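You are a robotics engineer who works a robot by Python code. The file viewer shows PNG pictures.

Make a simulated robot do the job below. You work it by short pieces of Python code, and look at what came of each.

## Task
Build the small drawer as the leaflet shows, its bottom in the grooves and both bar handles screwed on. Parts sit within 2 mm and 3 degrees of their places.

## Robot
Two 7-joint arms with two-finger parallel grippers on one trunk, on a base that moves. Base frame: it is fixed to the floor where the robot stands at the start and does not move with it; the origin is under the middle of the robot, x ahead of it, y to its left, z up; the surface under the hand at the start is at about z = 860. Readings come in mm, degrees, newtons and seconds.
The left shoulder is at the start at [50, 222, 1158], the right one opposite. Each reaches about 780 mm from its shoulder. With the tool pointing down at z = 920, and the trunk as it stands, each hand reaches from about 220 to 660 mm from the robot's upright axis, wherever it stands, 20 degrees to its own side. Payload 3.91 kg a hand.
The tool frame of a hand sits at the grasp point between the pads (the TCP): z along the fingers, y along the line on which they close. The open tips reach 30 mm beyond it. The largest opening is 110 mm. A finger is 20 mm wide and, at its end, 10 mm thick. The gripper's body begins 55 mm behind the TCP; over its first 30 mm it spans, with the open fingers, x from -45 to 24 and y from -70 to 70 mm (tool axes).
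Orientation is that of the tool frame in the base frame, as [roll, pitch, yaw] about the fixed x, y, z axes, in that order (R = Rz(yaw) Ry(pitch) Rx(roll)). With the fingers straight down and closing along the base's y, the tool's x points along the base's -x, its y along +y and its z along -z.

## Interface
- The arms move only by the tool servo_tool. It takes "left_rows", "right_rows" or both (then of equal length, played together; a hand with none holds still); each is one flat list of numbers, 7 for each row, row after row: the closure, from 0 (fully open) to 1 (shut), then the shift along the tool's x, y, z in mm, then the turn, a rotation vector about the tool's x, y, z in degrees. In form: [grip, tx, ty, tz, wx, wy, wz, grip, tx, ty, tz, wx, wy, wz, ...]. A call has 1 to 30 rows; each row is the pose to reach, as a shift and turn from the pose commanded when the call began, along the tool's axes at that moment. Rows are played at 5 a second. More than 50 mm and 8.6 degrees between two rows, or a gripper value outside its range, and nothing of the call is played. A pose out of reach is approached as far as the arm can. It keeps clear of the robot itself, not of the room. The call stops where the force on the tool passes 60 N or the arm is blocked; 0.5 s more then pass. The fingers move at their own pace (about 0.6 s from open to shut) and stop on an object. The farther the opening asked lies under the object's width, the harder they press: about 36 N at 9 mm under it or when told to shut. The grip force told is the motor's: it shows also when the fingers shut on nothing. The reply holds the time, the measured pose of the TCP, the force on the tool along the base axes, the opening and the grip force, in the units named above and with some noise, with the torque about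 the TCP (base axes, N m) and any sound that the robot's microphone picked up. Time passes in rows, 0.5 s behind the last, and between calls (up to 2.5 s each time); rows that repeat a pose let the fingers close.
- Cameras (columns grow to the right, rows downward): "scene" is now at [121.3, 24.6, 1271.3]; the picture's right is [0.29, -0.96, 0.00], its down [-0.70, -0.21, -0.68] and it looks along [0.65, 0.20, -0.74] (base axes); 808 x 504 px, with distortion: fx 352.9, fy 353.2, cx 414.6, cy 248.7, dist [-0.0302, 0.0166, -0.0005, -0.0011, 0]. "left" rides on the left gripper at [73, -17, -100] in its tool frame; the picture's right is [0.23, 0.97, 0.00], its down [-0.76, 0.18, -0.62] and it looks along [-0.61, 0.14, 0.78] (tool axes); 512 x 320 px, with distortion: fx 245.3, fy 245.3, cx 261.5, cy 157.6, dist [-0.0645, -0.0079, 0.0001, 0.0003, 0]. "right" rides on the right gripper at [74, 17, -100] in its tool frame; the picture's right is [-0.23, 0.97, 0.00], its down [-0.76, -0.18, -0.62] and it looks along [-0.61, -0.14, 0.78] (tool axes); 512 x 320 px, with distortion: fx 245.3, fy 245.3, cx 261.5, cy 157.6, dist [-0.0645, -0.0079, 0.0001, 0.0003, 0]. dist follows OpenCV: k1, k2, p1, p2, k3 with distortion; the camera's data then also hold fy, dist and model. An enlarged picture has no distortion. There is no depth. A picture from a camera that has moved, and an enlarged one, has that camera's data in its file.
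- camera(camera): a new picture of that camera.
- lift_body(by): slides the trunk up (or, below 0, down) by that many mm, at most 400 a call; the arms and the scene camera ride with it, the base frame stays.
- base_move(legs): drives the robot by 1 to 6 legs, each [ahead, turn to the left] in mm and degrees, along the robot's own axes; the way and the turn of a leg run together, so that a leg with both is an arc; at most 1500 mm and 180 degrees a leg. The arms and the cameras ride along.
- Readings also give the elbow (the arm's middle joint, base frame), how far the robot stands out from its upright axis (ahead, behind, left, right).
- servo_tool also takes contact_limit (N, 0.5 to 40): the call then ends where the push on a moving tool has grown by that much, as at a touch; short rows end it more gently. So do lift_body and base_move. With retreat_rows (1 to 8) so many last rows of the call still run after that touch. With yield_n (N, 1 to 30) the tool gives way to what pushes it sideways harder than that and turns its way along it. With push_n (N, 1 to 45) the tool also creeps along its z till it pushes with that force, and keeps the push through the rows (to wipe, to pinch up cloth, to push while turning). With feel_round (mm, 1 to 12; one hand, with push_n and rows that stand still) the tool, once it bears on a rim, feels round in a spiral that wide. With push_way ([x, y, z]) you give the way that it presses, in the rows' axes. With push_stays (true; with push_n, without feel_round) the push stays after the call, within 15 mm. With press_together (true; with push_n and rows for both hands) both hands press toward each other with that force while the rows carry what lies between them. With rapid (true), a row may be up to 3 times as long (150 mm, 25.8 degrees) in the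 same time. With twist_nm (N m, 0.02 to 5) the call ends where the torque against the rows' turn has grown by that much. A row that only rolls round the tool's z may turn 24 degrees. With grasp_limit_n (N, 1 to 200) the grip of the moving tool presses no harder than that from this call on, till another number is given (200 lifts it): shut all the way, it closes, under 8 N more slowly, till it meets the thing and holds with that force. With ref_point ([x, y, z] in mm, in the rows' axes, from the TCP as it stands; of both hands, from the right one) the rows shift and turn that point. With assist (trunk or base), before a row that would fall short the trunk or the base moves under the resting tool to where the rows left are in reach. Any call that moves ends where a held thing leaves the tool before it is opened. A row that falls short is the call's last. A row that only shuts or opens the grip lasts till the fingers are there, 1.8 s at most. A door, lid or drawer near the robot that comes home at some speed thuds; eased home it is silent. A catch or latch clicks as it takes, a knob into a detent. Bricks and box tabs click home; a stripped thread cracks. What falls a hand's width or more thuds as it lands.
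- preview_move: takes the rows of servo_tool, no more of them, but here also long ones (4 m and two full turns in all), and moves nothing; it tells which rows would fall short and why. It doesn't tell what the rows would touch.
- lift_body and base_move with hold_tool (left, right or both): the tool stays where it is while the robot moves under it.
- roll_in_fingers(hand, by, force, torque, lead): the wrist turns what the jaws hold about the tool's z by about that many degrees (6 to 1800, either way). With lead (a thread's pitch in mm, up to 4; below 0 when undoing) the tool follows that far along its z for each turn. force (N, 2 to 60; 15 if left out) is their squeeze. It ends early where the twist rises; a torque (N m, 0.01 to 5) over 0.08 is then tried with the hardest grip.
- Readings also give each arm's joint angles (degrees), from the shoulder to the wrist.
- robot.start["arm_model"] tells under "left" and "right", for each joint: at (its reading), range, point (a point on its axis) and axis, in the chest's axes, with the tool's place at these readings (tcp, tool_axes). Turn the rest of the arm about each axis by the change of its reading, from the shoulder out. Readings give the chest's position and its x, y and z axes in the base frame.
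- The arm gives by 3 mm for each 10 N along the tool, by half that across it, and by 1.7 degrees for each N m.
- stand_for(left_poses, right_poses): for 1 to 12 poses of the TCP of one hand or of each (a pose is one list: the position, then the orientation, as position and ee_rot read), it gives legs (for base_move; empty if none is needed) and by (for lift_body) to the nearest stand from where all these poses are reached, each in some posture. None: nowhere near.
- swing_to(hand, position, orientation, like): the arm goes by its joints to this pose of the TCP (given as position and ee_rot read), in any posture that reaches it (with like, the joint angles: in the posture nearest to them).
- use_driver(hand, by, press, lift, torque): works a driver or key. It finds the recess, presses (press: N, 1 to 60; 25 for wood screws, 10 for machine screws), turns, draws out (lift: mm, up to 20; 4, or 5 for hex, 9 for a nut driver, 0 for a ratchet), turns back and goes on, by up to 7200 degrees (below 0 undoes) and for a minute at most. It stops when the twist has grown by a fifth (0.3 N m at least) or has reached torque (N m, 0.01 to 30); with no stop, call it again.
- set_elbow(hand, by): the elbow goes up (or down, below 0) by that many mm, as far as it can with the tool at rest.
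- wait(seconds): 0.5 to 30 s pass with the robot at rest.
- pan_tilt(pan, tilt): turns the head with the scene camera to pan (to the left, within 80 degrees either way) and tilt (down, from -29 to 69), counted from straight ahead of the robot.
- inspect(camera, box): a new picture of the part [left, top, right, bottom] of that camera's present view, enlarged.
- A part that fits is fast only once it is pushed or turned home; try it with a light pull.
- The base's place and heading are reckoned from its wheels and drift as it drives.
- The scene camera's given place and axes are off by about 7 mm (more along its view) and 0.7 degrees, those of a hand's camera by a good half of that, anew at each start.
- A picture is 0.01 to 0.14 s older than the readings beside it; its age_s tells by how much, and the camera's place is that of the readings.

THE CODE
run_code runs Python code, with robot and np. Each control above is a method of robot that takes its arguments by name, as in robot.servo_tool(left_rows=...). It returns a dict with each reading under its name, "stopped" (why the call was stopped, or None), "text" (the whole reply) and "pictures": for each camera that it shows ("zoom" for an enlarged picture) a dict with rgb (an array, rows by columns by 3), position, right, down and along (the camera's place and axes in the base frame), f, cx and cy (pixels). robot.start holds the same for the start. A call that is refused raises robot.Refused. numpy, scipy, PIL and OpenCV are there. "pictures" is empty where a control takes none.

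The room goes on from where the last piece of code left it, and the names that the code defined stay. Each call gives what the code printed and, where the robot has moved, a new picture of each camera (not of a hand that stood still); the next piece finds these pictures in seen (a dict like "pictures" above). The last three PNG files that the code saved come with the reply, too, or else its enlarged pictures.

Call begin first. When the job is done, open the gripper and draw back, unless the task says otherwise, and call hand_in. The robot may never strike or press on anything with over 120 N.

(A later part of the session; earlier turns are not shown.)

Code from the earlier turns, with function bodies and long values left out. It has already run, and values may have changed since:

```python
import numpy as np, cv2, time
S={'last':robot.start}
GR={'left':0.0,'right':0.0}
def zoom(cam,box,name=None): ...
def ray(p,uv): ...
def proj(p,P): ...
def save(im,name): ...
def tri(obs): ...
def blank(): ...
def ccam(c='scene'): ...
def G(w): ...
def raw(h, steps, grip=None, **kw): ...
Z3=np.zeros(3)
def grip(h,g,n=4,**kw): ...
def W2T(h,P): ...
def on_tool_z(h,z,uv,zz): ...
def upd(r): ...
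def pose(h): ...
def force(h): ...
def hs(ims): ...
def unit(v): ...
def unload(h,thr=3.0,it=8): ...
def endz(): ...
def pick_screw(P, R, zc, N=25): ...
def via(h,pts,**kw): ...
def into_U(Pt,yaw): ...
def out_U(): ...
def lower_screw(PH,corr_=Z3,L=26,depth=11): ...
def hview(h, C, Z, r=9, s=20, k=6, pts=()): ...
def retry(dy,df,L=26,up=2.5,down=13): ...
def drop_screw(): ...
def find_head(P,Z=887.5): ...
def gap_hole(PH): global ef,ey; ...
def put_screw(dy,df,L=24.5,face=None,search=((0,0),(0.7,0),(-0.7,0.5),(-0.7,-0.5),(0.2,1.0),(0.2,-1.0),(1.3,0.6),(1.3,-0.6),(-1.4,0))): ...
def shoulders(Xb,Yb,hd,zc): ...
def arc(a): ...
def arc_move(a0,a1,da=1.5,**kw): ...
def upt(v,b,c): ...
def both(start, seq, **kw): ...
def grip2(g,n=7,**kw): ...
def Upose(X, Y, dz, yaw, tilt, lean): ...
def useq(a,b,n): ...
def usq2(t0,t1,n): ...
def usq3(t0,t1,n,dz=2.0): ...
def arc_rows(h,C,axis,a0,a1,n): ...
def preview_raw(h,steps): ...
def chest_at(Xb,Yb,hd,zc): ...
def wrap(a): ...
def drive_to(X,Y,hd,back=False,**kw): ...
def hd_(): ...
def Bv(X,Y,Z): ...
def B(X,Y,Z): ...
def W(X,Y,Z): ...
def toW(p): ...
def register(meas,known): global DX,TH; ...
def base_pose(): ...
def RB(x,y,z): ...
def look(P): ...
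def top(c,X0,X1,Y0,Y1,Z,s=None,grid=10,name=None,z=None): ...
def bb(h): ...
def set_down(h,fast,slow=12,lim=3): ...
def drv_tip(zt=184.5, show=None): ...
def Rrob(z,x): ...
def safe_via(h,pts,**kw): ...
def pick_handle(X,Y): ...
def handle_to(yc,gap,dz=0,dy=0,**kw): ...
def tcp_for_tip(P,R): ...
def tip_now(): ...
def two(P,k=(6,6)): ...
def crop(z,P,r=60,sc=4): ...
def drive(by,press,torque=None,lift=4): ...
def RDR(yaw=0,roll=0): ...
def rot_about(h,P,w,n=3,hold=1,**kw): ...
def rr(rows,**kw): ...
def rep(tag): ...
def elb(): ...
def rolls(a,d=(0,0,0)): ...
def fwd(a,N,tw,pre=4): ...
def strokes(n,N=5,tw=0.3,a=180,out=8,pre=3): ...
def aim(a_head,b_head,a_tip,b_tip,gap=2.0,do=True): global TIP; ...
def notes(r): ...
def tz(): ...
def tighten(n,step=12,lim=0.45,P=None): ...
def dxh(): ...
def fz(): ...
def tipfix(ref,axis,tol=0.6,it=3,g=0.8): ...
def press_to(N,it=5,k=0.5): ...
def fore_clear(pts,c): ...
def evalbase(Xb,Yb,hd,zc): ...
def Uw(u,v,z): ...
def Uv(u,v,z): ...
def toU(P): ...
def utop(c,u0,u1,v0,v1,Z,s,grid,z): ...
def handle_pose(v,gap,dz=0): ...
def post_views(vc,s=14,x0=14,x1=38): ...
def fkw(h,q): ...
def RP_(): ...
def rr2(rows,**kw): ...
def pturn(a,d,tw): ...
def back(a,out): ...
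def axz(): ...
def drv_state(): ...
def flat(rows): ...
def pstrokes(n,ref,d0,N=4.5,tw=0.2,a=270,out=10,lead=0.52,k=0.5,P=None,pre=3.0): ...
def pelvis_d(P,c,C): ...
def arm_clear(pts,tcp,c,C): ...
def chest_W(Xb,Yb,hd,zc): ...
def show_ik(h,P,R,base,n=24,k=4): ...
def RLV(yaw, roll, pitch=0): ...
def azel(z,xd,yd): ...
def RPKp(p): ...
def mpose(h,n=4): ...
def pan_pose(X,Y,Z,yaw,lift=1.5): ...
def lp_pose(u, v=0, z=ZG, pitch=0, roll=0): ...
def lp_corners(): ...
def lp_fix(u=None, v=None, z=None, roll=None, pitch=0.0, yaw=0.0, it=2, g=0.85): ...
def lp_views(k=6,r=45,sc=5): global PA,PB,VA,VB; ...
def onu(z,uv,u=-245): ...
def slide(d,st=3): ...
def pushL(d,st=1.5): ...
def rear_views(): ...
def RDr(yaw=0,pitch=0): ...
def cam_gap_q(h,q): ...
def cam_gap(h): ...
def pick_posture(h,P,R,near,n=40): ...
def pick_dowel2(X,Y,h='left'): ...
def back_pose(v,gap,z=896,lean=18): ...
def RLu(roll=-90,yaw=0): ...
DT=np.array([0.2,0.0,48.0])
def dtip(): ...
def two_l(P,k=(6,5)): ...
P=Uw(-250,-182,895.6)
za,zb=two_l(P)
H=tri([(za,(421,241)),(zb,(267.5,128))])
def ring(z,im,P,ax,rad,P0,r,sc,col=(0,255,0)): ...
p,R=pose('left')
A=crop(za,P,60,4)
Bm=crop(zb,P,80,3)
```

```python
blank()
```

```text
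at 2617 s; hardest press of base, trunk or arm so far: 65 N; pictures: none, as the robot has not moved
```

```python
bb('left'); bb('right'); print(DT, toU(dtip()).round(1), GR)
P=dtip()+Uv(7,0,0)
zs,zl=two_l(P)
a=crop(zs,P,r=70,sc=4); b=crop(zl,P,r=70,sc=4)
save(hs([a,b]),'a')
print(proj(zs,dtip()),proj(zl,dtip()))
save(hs([ccam('scene')['rgb'],ccam('left')['rgb']]),'b')
```

```text
t=2617.3 left p=[ 249.2 -175.   894.7] z=[ 1.    0.03 -0.  ] x=[-0.03  1.    0.  ] F=[-0.4  0.2 -0.7] T=[ 0.05 -0.07  0.01] w=6.2 g=35.5 q=[ 37  13 -90  78  35  20 -86]
t=2617.3 right p=[ 593.  -165.9  923.5] z=[-0.31  0.   -0.95] x=[-0.95 -0.03  0.31] F=[0.4 0.  0.3] T=[0.03 0.02 0.  ] w=0.0 g=28.5 q=[  67   63  -82   51  -74   82 -120]
[ 0.2  0.  48. ] [-258.7 -181.6  894.7] {'left': 1, 'right': 1}
[391.79 271.92] [260.66 186.14]
at 2617 s; hardest press of base, trunk or arm so far: 65 N; pictures: a.png, b.png
```

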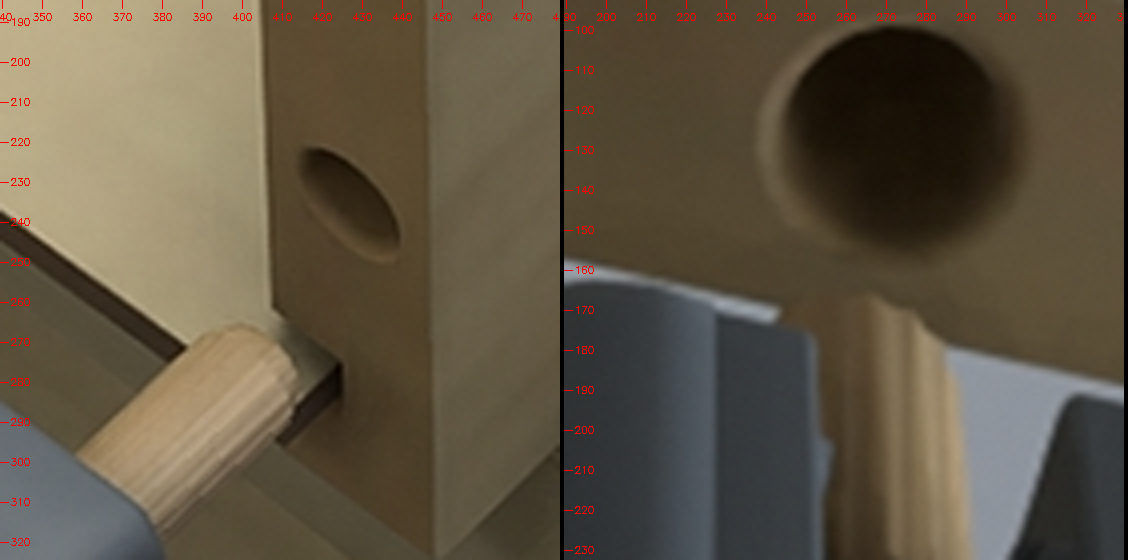

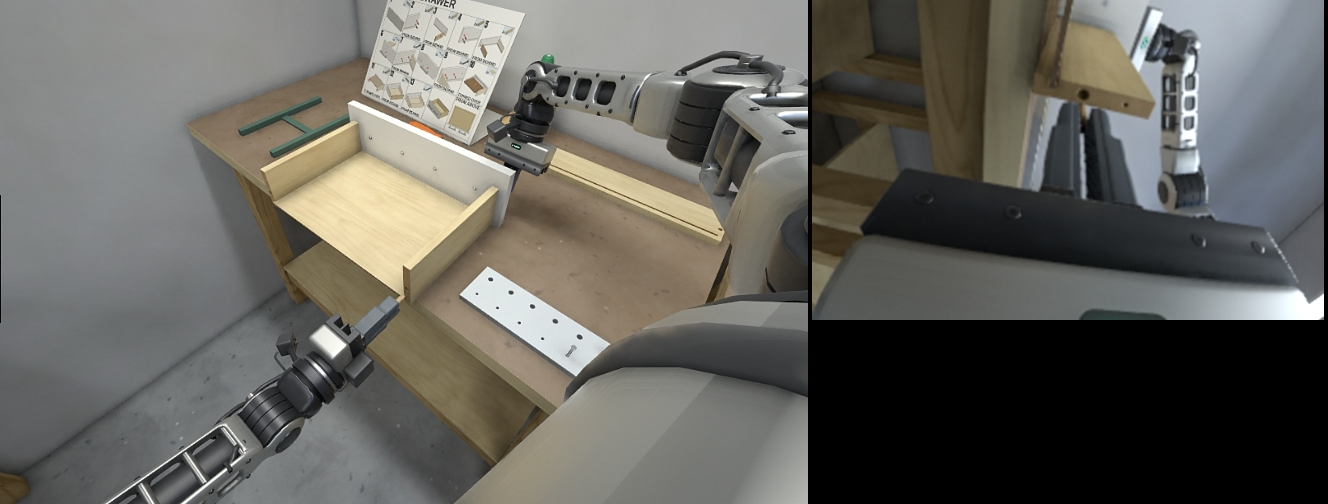

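```python
H=tri([(zs,(426.5,235.5)),(zl,(271.5,128.5))]); T=tri([(zs,(402,277)),(zl,(260.7,186.5))])
print('hole',toU(H).round(1),'tip',toU(T).round(1),'diff',(toU(H)-toU(T)).round(2))
print(W2T('left',H).round(1),W2T('left',T).round(1))
# using left camera with depth planes
for zz in (60,61,62,63,64): print(zz,W2T('left',on_tool_z('left',zl,(271.5,128.5),zz)) if False else '')
p,R=pose('left')
for zz in (60,62,64):
    v=ray(zl,(271.5,128.5))[0]; t=((p+R[:,2]*zz-zl['position'])@R[:,2])/(v@R[:,2]); print(zz,W2T('left',zl['position']+t*v).round(2))
blank()
```

```text
hole [-244.2 -180.3  895.4] tip [-257.3 -183.3  894.3] diff [13.09  3.02  1.12]
[ 1.5  0.8 62.4] [-1.5 -0.3 49.3]
60 
61 
62 
63 
64 
60 [ 3.37  0.94 60.  ]
62 [ 2.52  1.21 62.  ]
64 [ 1.66  1.48 64.  ]
at 2617 s; hardest press of base, trunk or arm so far: 65 N; pictures: none, as the robot has not moved
```

```python
d=Uv(10,2.4,1.1)
raw('left',[(d*min(i+1,5)/5,Z3) for i in range(7)]); bb('left')
P=dtip()+Uv(2,0,0)
zs,zl=two_l(P)
a=crop(zs,P,r=60,sc=4); b=crop(zl,P,r=60,sc=4)
save(hs([a,b]),'a'); print(proj(zs,dtip()),proj(zl,dtip()),toU(dtip()).round(1))
```

```text
t=2619.4 left p=[ 259.  -172.2  894.6] z=[ 1.    0.03 -0.  ] x=[-0.03  1.    0.  ] F=[-0.1  0.2  0.3] T=[ 0.01 -0.    0.  ] w=6.2 g=35.8 q=[ 38  11 -90  76  35  20 -85]
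[403.45 261.41] [260.66 171.53] [-248.8 -179.1  894.5]
at 2619 s; hardest press of base, trunk or arm so far: 65 N; pictures: scene, left, a.png
```

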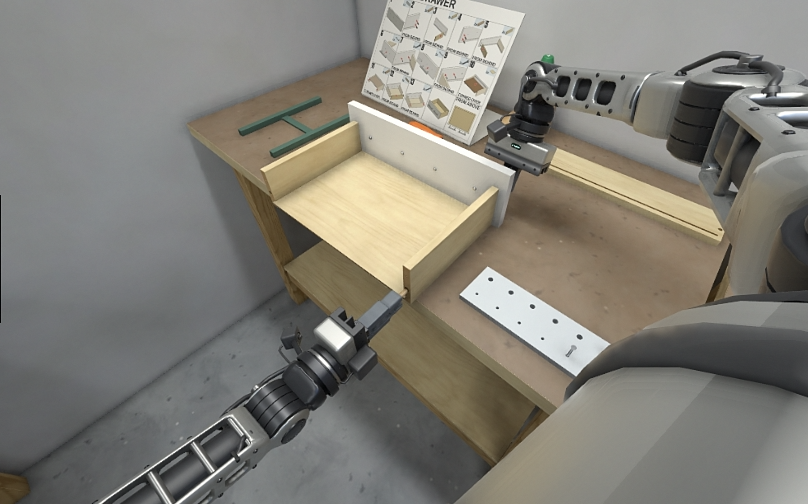

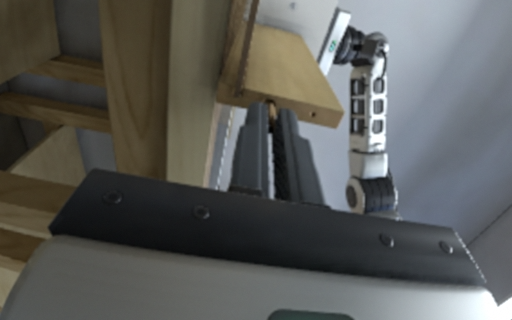

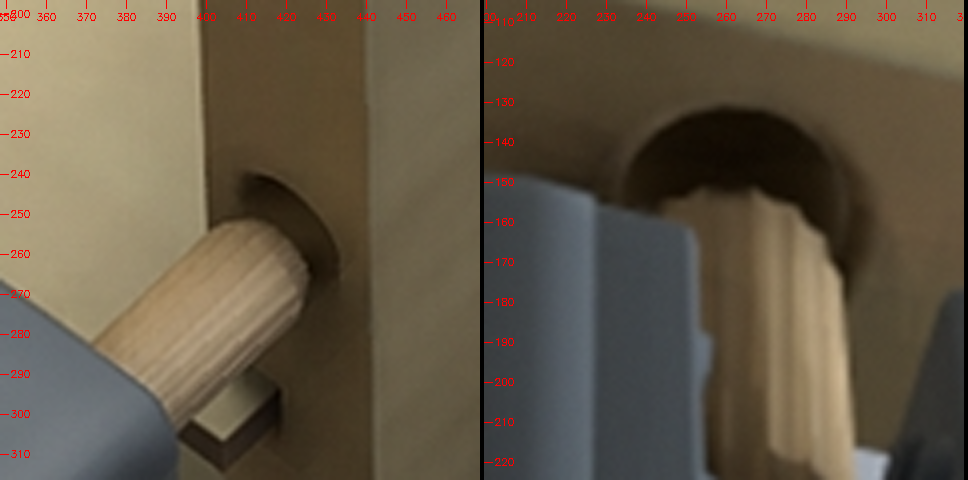

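```python
raw('left',[(Uv(0,0,0.9),Z3)]*3); print(toU(dtip()).round(1))
r=raw('left',[(Uv(0.8*(i+1),0,0),Z3) for i in range(14)],contact_limit=12); bb('left'); bb('right'); print(toU(dtip()).round(1))
P=Uw(-245,-180,895)
zs,zl=two_l(P)
save(hs([crop(zs,P,r=60,sc=4),crop(zl,P,r=60,sc=4)]),'a')
```

```text
[-248.7 -179.3  894.5]
t=2623.2 left p=[ 267.2 -172.7  895.9] z=[ 1.    0.03 -0.  ] x=[-0.03  1.   -0.  ] F=[-5.8 -0.6 -1.2] T=[-0.02  0.03 -0.01] w=6.2 g=36.2 q=[ 38  10 -90  75  34  19 -84]
t=2623.2 right p=[ 593.5 -166.   924.1] z=[-0.31  0.   -0.95] x=[-0.95 -0.02  0.31] F=[ 2.9 -1.1  0.3] T=[-0.   -0.1  -0.03] w=0.0 g=27.6 q=[  67   63  -82   51  -74   82 -120]
[-240.6 -179.7  895.7]
at 2623 s; hardest press of base, trunk or arm so far: 65 N; pictures: scene, left, a.png
```

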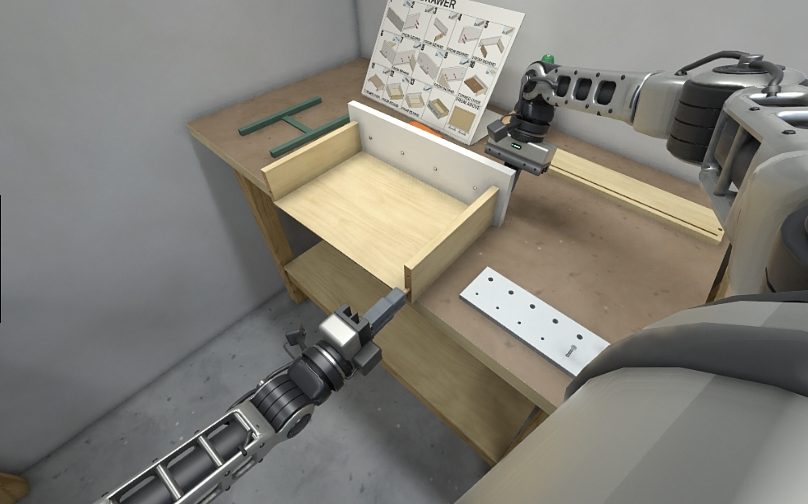

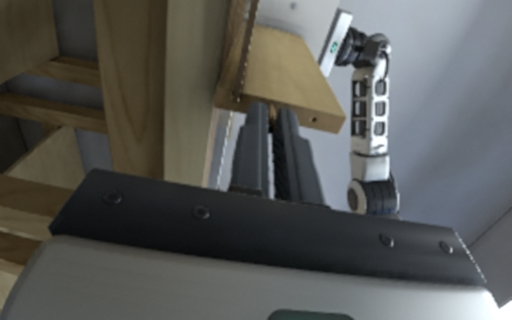

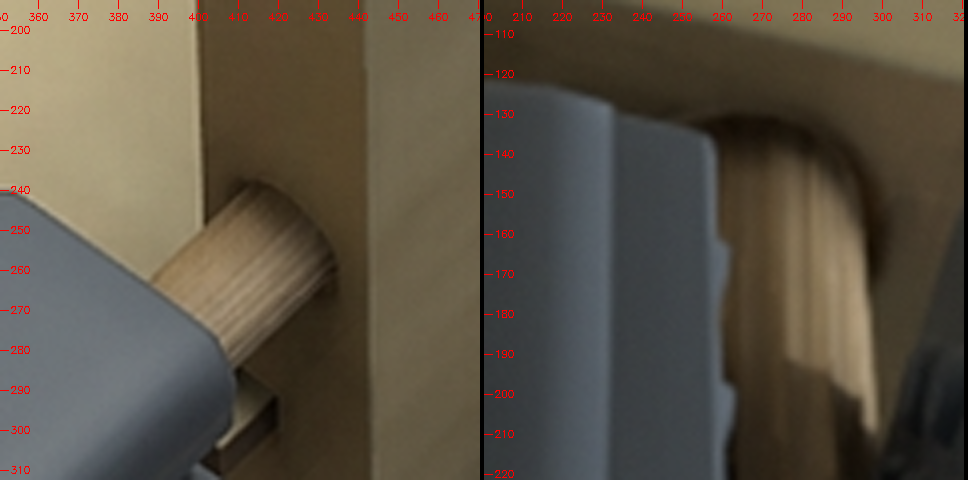

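```python
def sq(dl,dr,n=None,hold=2,**kw):
    dl=np.array(dl,float); dr=np.array(dr,float)
    n=n or int(max(2,np.ceil(max(np.linalg.norm(dl),np.linalg.norm(dr))/1.0)))
    a={}
    for h,d in (('left',dl),('right',dr)):
        R0=pose(h)[1]; rows=[]
        for i in list(range(1,n+1))+[n]*hold: rows+=[GR[h],*(R0.T@d*i/n),0,0,0]
        a[h+'_rows']=[float(x) for x in rows]
    r=upd(robot.servo_tool(**a,**kw)); notes(r); st2(); return r
def FU(h): 
    F=force(h); return np.array([F@Uv(1,0,0),F@Uv(0,1,0),F[2]])
def st2():
    print('L',toU(pose('left')[0]).round(1),'F',FU('left').round(1),'w',S['st']['left_gripper_width'],'| R',toU(pose('right')[0]).round(1),'F',FU('right').round(1))
st2()
for i in range(3):
    sq(Uv(4,0,0),Uv(-2,0,0))
    if FU('left')[0]<-30: break
P=Uw(-245,-180,895)
zs,zl=two_l(P)
save(hs([crop(zs,P,r=60,sc=4),crop(zl,P,r=60,sc=4)]),'a')
```

```text
L [-288.6 -180.   895.9] F [-5.9 -0.5 -1.2] w 6.2 | R [  37.8 -182.1  924.1] F [ 2.9 -1.2  0.3]
L [-286.5 -179.8  894.7] F [-11.1  -2.1   0.7] w 6.2 | R [  38.6 -183.2  923.8] F [ 8.  -1.   0.5]
L [-283.9 -179.8  895.2] F [-16.6  -0.8   2.1] w 6.2 | R [  38.3 -182.1  924.8] F [11.5 -0.7 -0.2]
L [-282.9 -179.8  895.1] F [-21.8  -2.3   4. ] w 6.2 | R [  38.4 -183.6  926. ] F [17.4  1.2  0.2]
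at 2627 s; hardest press of base, trunk or arm so far: 65 N; pictures: scene, left, a.png
```

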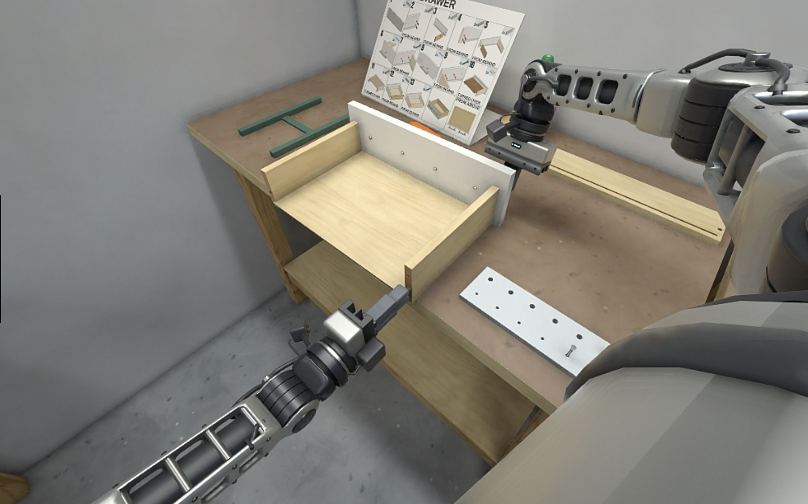

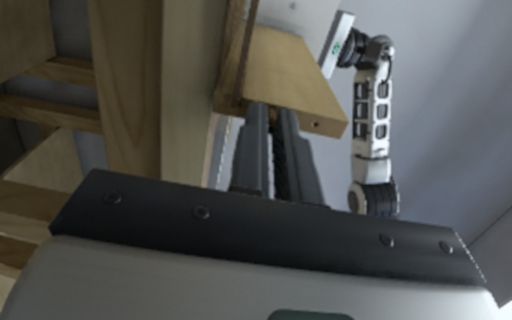

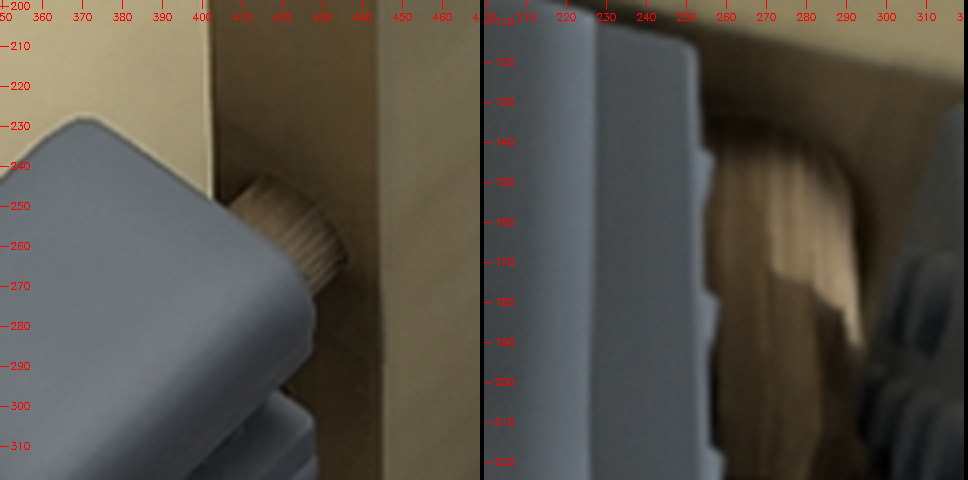

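```python
for i in range(3):
    sq(Uv(3.5,0,-0.4),Uv(-1.5,0,-0.4))
    if FU('left')[0]<-29: break
P=Uw(-245,-180,895)
zs,zl=two_l(P)
save(hs([crop(zs,P,r=60,sc=4),crop(zl,P,r=60,sc=4)]),'a')
```

```text
L [-278.9 -180.3  895.4] F [-20.9  -3.    4.1] w 6.2 | R [  38.7 -183.1  926.1] F [20.1 -0.2 -0.5]
L [-275.5 -179.8  895.8] F [-21.1  -1.6   5. ] w 6.2 | R [  37.7 -182.7  925.8] F [20.7 -0.5  0.6]
L [-273.5 -178.9  895.3] F [-27.6  -2.    7.4] w 6.2 | R [  37.8 -183.6  924.6] F [23.9 -0.4 -0.3]
at 2631 s; hardest press of base, trunk or arm so far: 65 N; pictures: scene, left, a.png
```

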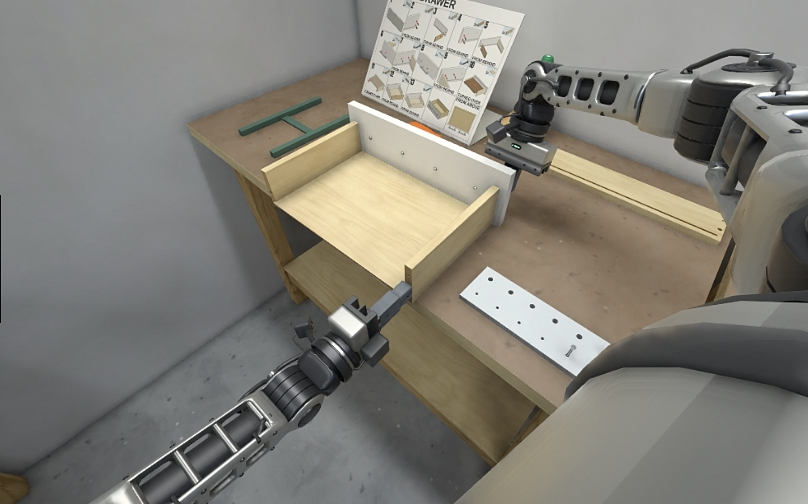

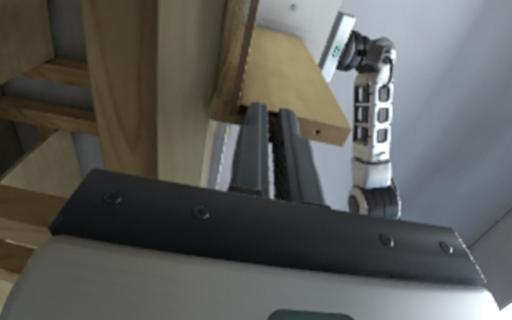

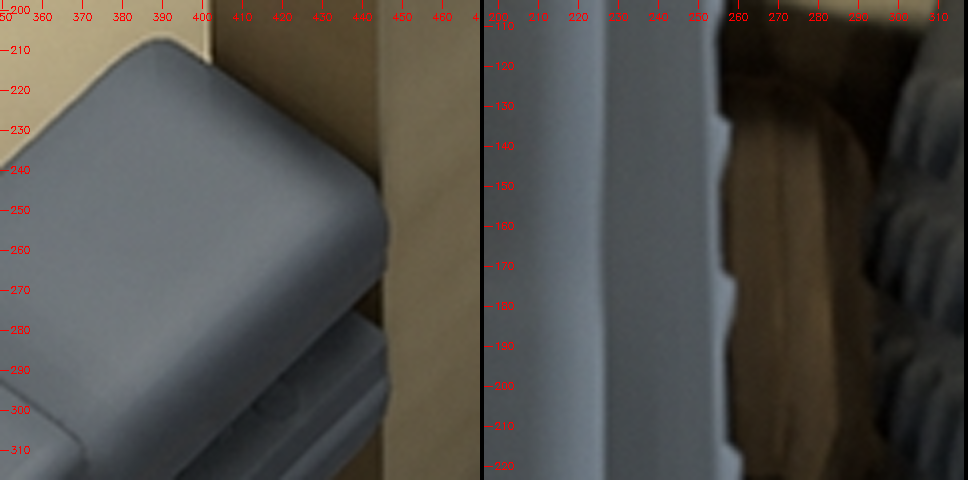

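```python
sq(Uv(-6.5,0,0.8),Uv(7.5,0,0),n=6)
unload('left'); grip('left',G(20),n=4); st2()
raw('left',[(Uv(-4*(i+1),0,0),Z3) for i in range(7)]+[(Uv(-28,0,0),Z3)]); st2()
P=Uw(-252,-180,895)
zs,zl=two_l(P)
save(hs([crop(zs,P,r=60,sc=4),crop(zl,P,r=80,sc=3)]),'a')
```

```text
L [-273.2 -179.5  895.5] F [-9.2  0.1  1.1] w 6.2 | R [  38.8 -182.   922.8] F [9.6 0.2 0.7]
L [-275.  -179.7  895.2] F [-3.3  1.   0.4] w 20.2 | R [  36.7 -180.8  923.9] F [5.6 0.1 0.6]
L [-302.4 -180.1  895.7] F [0.  0.7 0.3] w 20.3 | R [  36.1 -180.2  924. ] F [ 3.5  0.1 -0.6]
at 2639 s; hardest press of base, trunk or arm so far: 65 N; pictures: scene, right, left, a.png
```

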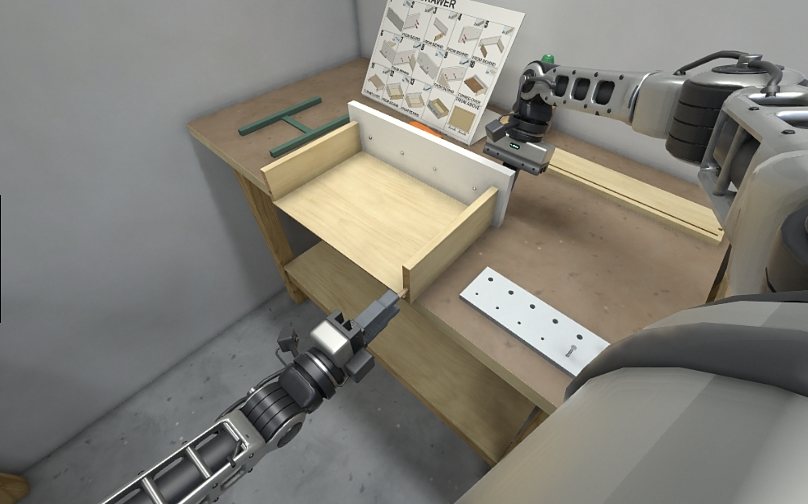

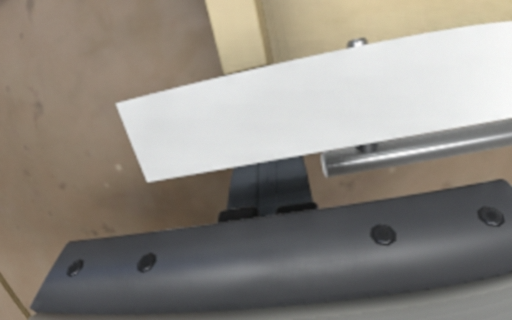

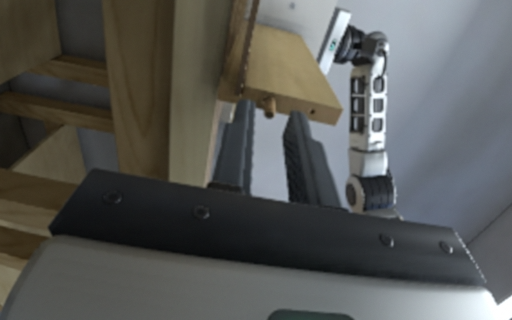

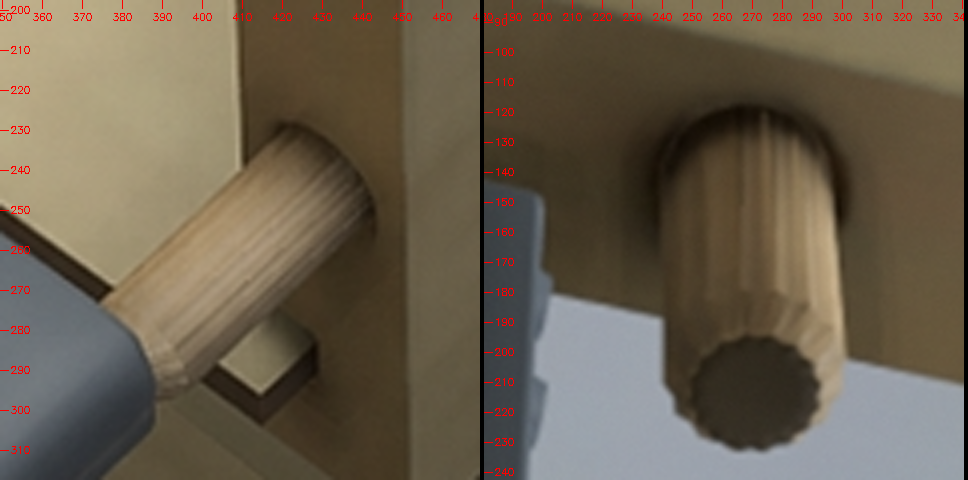

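```python
grip('left',1,n=5)
p=toU(mpose('left',2)); print(p)
d=Uv(0,-180.0-p[1],895.3+4.7-p[2])
raw('left',[(d*min(i+1,3)/3,Z3) for i in range(5)]); st2()
r=raw('left',[(Uv(0.8*(i+1),0,0),Z3) for i in range(14)],contact_limit=4); st2()
P=Uw(-262,-180,897)
zs,zl=two_l(P)
save(hs([crop(zs,P,r=60,sc=4),crop(zl,P,r=80,sc=3)]),'a')
```

```text
[-302.31 -180.32  895.63]
L [-303.5 -179.5  899.9] F [ 1.   1.2 -0.1] w 0.0 | R [  36.1 -180.2  923.9] F [ 3.7 -0.2  0.1]
   ! stopped in row 12 (left hand): the force on the tool changed by as much as was asked; the commanded pose now lies on the row's line, as far along as the tool got
L [-296.1 -178.8  898.9] F [-0.5  0.5  0.6] w 0.0 | R [  36.  -180.1  924.2] F [-0.1  0.4 -0.4]
at 2645 s; hardest press of base, trunk or arm so far: 65 N; pictures: scene, left, a.png
```

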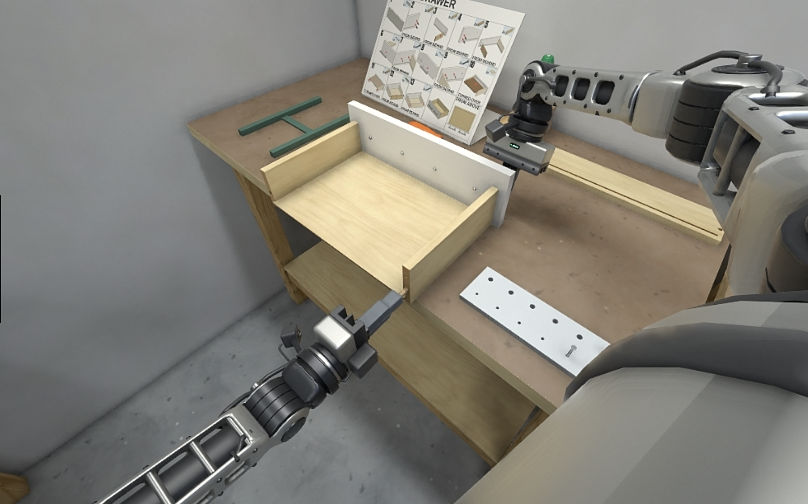

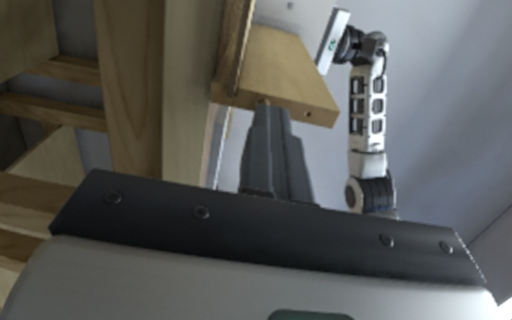

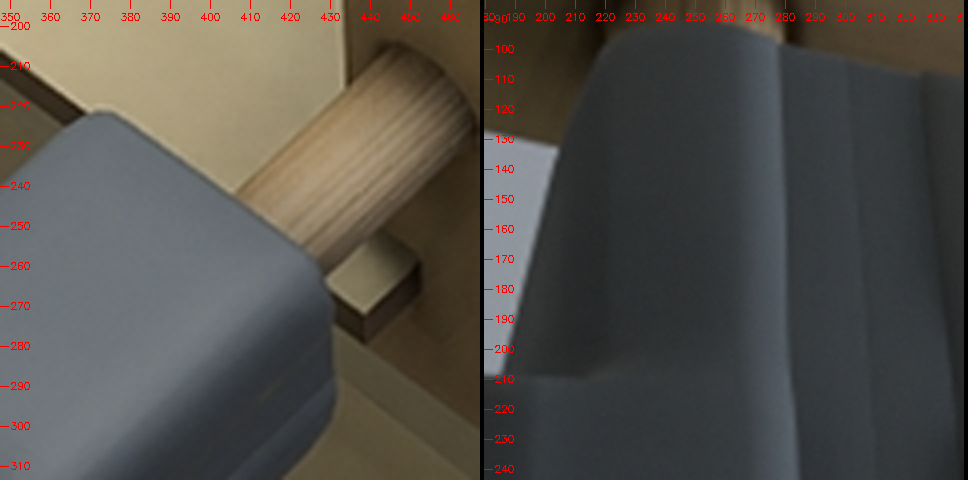

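```python
raw('left',[(Uv(0,-0.8,0.9),Z3)]*3); st2()
for i in range(8):
    sq(Uv(4,0,0),Uv(-2.6,0,-0.3))
    if FU('left')[0]<-44: break
P=Uw(-255,-180,897)
zs,zl=two_l(P)
save(hs([crop(zs,P,r=60,sc=4),crop(zl,P,r=80,sc=3)]),'a')
```

```text
L [-296.7 -179.9  901.1] F [ 0.6 -0.8  0.3] w 0.0 | R [  36.  -180.2  924.1] F [-0.2 -0.4 -0.2]
L [-295.9 -180.4  899.8] F [-8.4 -0.1  1.7] w 0.0 | R [  35.6 -182.4  924.9] F [6.1 0.6 0.2]
L [-295.1 -179.4  900.2] F [-17.4  -1.3   4.3] w 0.0 | R [  36.2 -182.3  926. ] F [12.8  0.3 -0.1]
L [-292.8 -178.7  900. ] F [-23.5  -3.4   5.4] w 0.0 | R [  36.2 -183.7  926.5] F [17.4  0.3 -1.1]
L [-291.5 -179.3  900.6] F [-29.8  -4.3   7.2] w 0.0 | R [  35.9 -185.2  925.8] F [23.5 -0.1 -0.9]
L [-288.6 -179.7  900.5] F [-34.8  -2.2   7.6] w 0.0 | R [  35.5 -184.6  925.9] F [26.5 -0.   0.3]
L [-287.3 -179.6  900.2] F [-38.6  -4.6   9.6] w 0.0 | R [  35.9 -184.6  926.6] F [32.6 -0.2 -1.4]
L [-283.9 -179.5  900. ] F [-44.   -5.1  10.3] w 0.0 | R [  35.9 -185.1  926.4] F [38.6  0.4  0.6]
L [-283.1 -179.3  900.4] F [-48.5  -6.5   9.4] w 0.0 | R [  35.5 -185.8  926.4] F [41.6 -0.3 -0.1]
at 2656 s; hardest press of base, trunk or arm so far: 65 N; pictures: scene, right, left, a.png
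```

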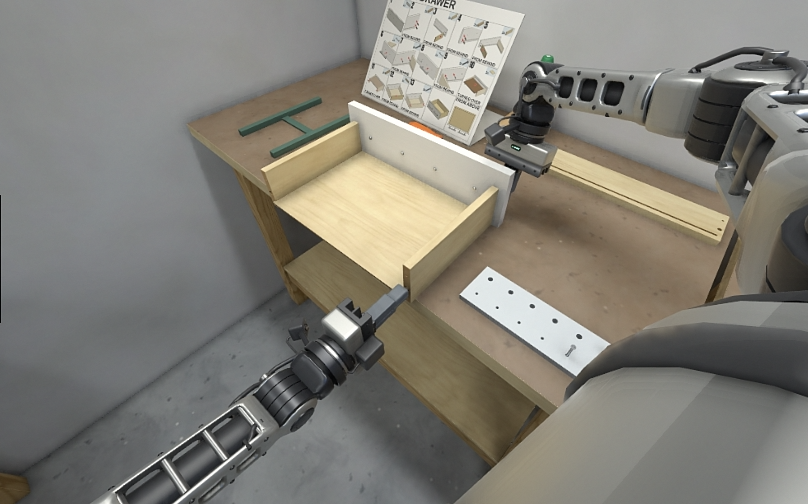

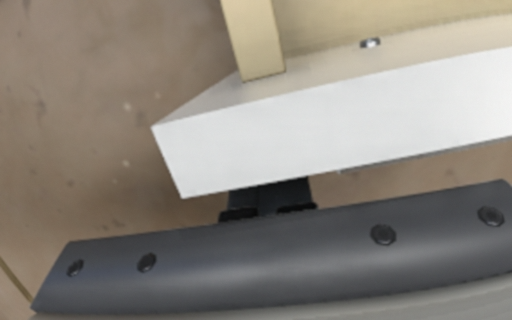

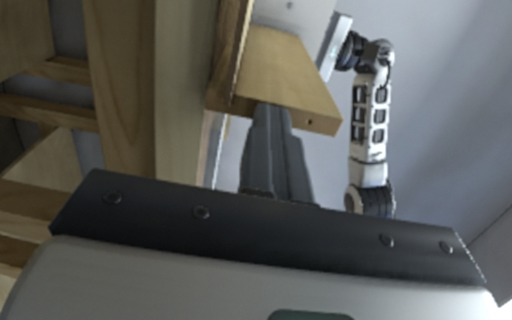

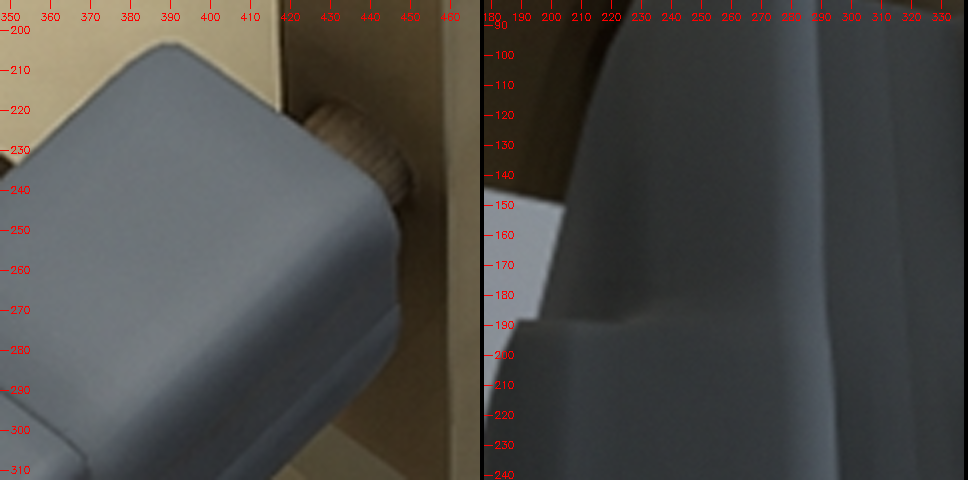

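```python
sq(Uv(-19,0,0),Uv(20.5,0,2.4),n=10)
sq(Uv(-22,0,0),Uv(0,0,0),n=6)
P=Uw(-250,-180,895)
zs,zl=two_l(P)
save(hs([crop(zs,P,r=60,sc=4),crop(zl,P,r=80,sc=3)]),'a')
```

```text
L [-283.6 -180.8  901.5] F [-3.   0.8 -1.4] w 0.0 | R [  37.  -180.1  924.9] F [2.5 1.1 0.5]
L [-304.7 -179.4  900.3] F [0. 0. 0.] w 0.0 | R [  37.  -180.1  924.8] F [ 3.4  0.1 -0.6]
at 2660 s; hardest press of base, trunk or arm so far: 65 N; pictures: scene, right, left, a.png
```

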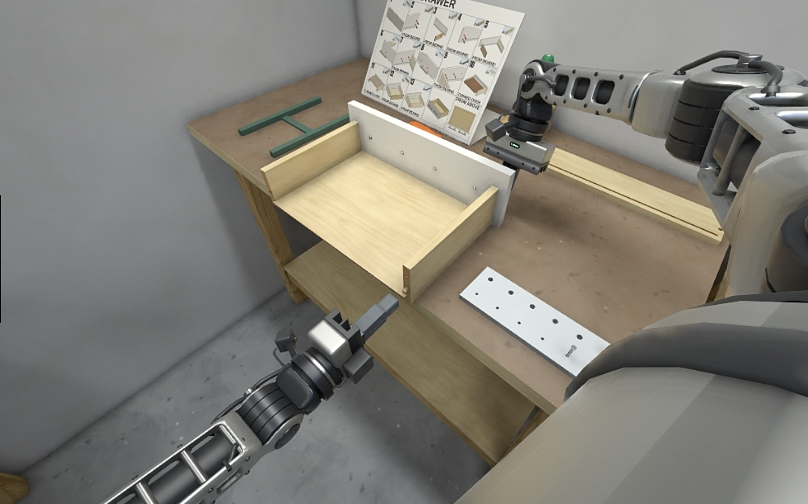

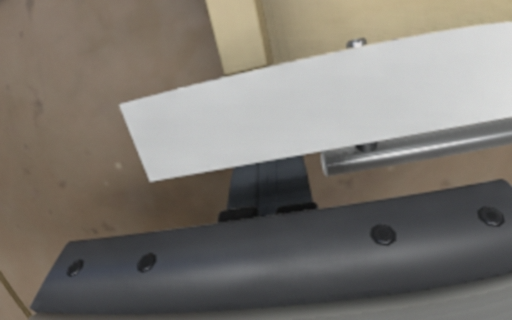

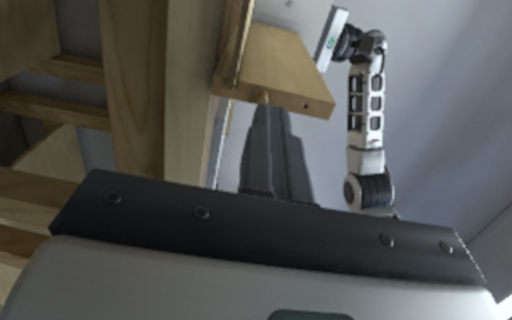

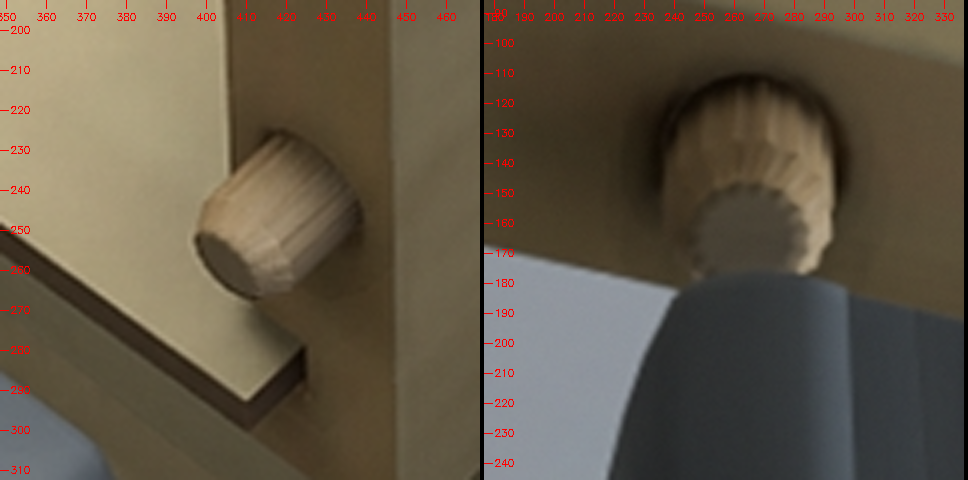

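```python
H=tri([(zs,(426.5,238)),(zl,(265.5,140))]); T=tri([(zs,(405.5,258.5)),(zl,(265,166))])
print(toU(H).round(1),toU(T).round(1),(toU(H)-toU(T)).round(1))
sq(Uv(14,0,0),Uv(0,0,0),n=4)
r=raw('left',[(Uv(0.6*(i+1),0,0),Z3) for i in range(18)],contact_limit=3); u1=toU(mpose('left',2)); print(u1, FU('left'))
raw('left',[(Uv(-4,0,0),Z3)]*2+[(Uv(-4,0,5*(i+1)),Z3) for i in range(4)]+[(Uv(-4,0,20),Z3),(Uv(2,0,20),Z3),(Uv(2,0,20),Z3)])
r=raw('left',[(Uv(0.6*(i+1),0,0),Z3) for i in range(22)],contact_limit=3); u2=toU(mpose('left',2)); print(u2, FU('left'), 'proud',u2[0]-u1[0])
raw('left',[(Uv(-6*(i+1),0,0),Z3) for i in range(6)]); st2(); blank()
```

```text
[-243.3 -179.8  895.5] [-251.6 -179.8  895.5] [8.3 0.1 0. ]
L [-291.1 -178.8  901.3] F [ 0.6 -0.4 -0.4] w 0.0 | R [  37.  -180.1  924.7] F [ 2.4  0.1 -0.9]
   ! stopped in row 14 (left hand): the force on the tool changed by as much as was asked; the commanded pose now lies on the row's line, as far along as the tool got
[-283.28 -180.53  900.76] [0.31 0.05 0.6 ]
   ! stopped in row 13 (left hand): the force on the tool changed by as much as was asked; the commanded pose now lies on the row's line, as far along as the tool got
[-275.56 -179.72  919.5 ] [-0.74 -0.18  0.2 ] proud 7.717591711617047
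L [-313.4 -180.6  920.8] F [-0.1  0.2 -0.7] w 0.0 | R [  37.  -180.1  924.7] F [ 1.   0.3 -0.4]
at 2674 s; hardest press of base, trunk or arm so far: 65 N; pictures: scene, left
```

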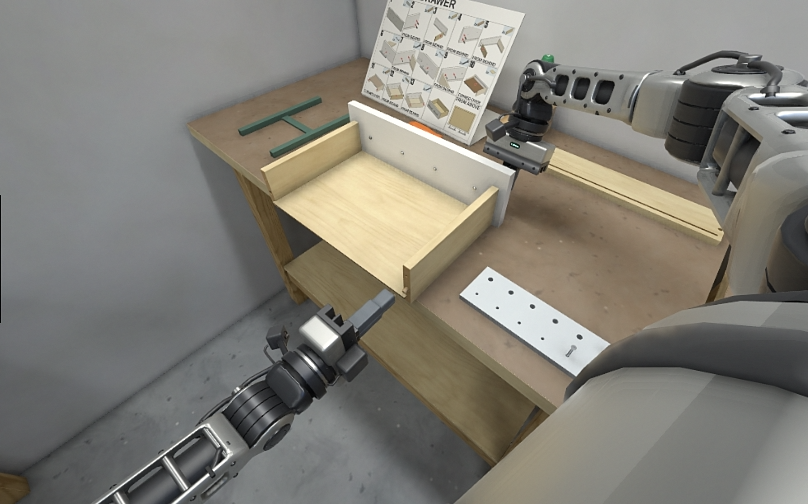

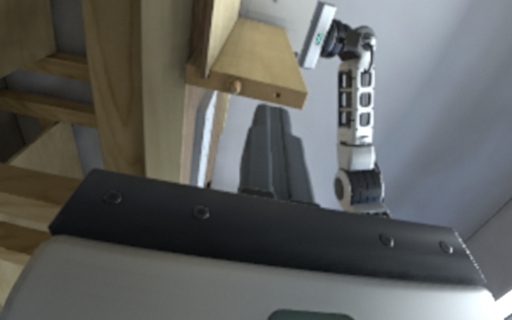

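```python
import linecache
keys=[k for k in linecache.cache.keys() if not k.startswith('/usr') and not k.endswith('.py')]
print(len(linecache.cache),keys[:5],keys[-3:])
import re
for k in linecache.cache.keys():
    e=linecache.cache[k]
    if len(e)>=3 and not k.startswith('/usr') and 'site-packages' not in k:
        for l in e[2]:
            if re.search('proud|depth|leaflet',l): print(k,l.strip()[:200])
p=ccam('scene')
z=zoom('scene',[360,20,500,140]); save(z['rgb'],'a')
import os; print(os.getcwd(),sorted(os.listdir('.'))[:80])
```

```text
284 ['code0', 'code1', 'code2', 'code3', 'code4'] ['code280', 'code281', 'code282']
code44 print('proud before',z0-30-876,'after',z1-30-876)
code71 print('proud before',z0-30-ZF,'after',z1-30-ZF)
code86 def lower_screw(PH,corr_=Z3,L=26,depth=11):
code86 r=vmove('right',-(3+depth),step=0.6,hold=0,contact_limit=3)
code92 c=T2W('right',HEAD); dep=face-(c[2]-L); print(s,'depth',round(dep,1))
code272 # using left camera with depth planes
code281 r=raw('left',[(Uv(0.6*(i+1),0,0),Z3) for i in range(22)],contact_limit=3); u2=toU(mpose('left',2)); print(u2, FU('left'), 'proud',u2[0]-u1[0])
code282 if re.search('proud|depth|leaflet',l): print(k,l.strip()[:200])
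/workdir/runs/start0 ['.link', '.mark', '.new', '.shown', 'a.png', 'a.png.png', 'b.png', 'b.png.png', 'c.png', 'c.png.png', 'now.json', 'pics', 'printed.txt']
at 2674 s; hardest press of base, trunk or arm so far: 65 N; pictures: a.png
```

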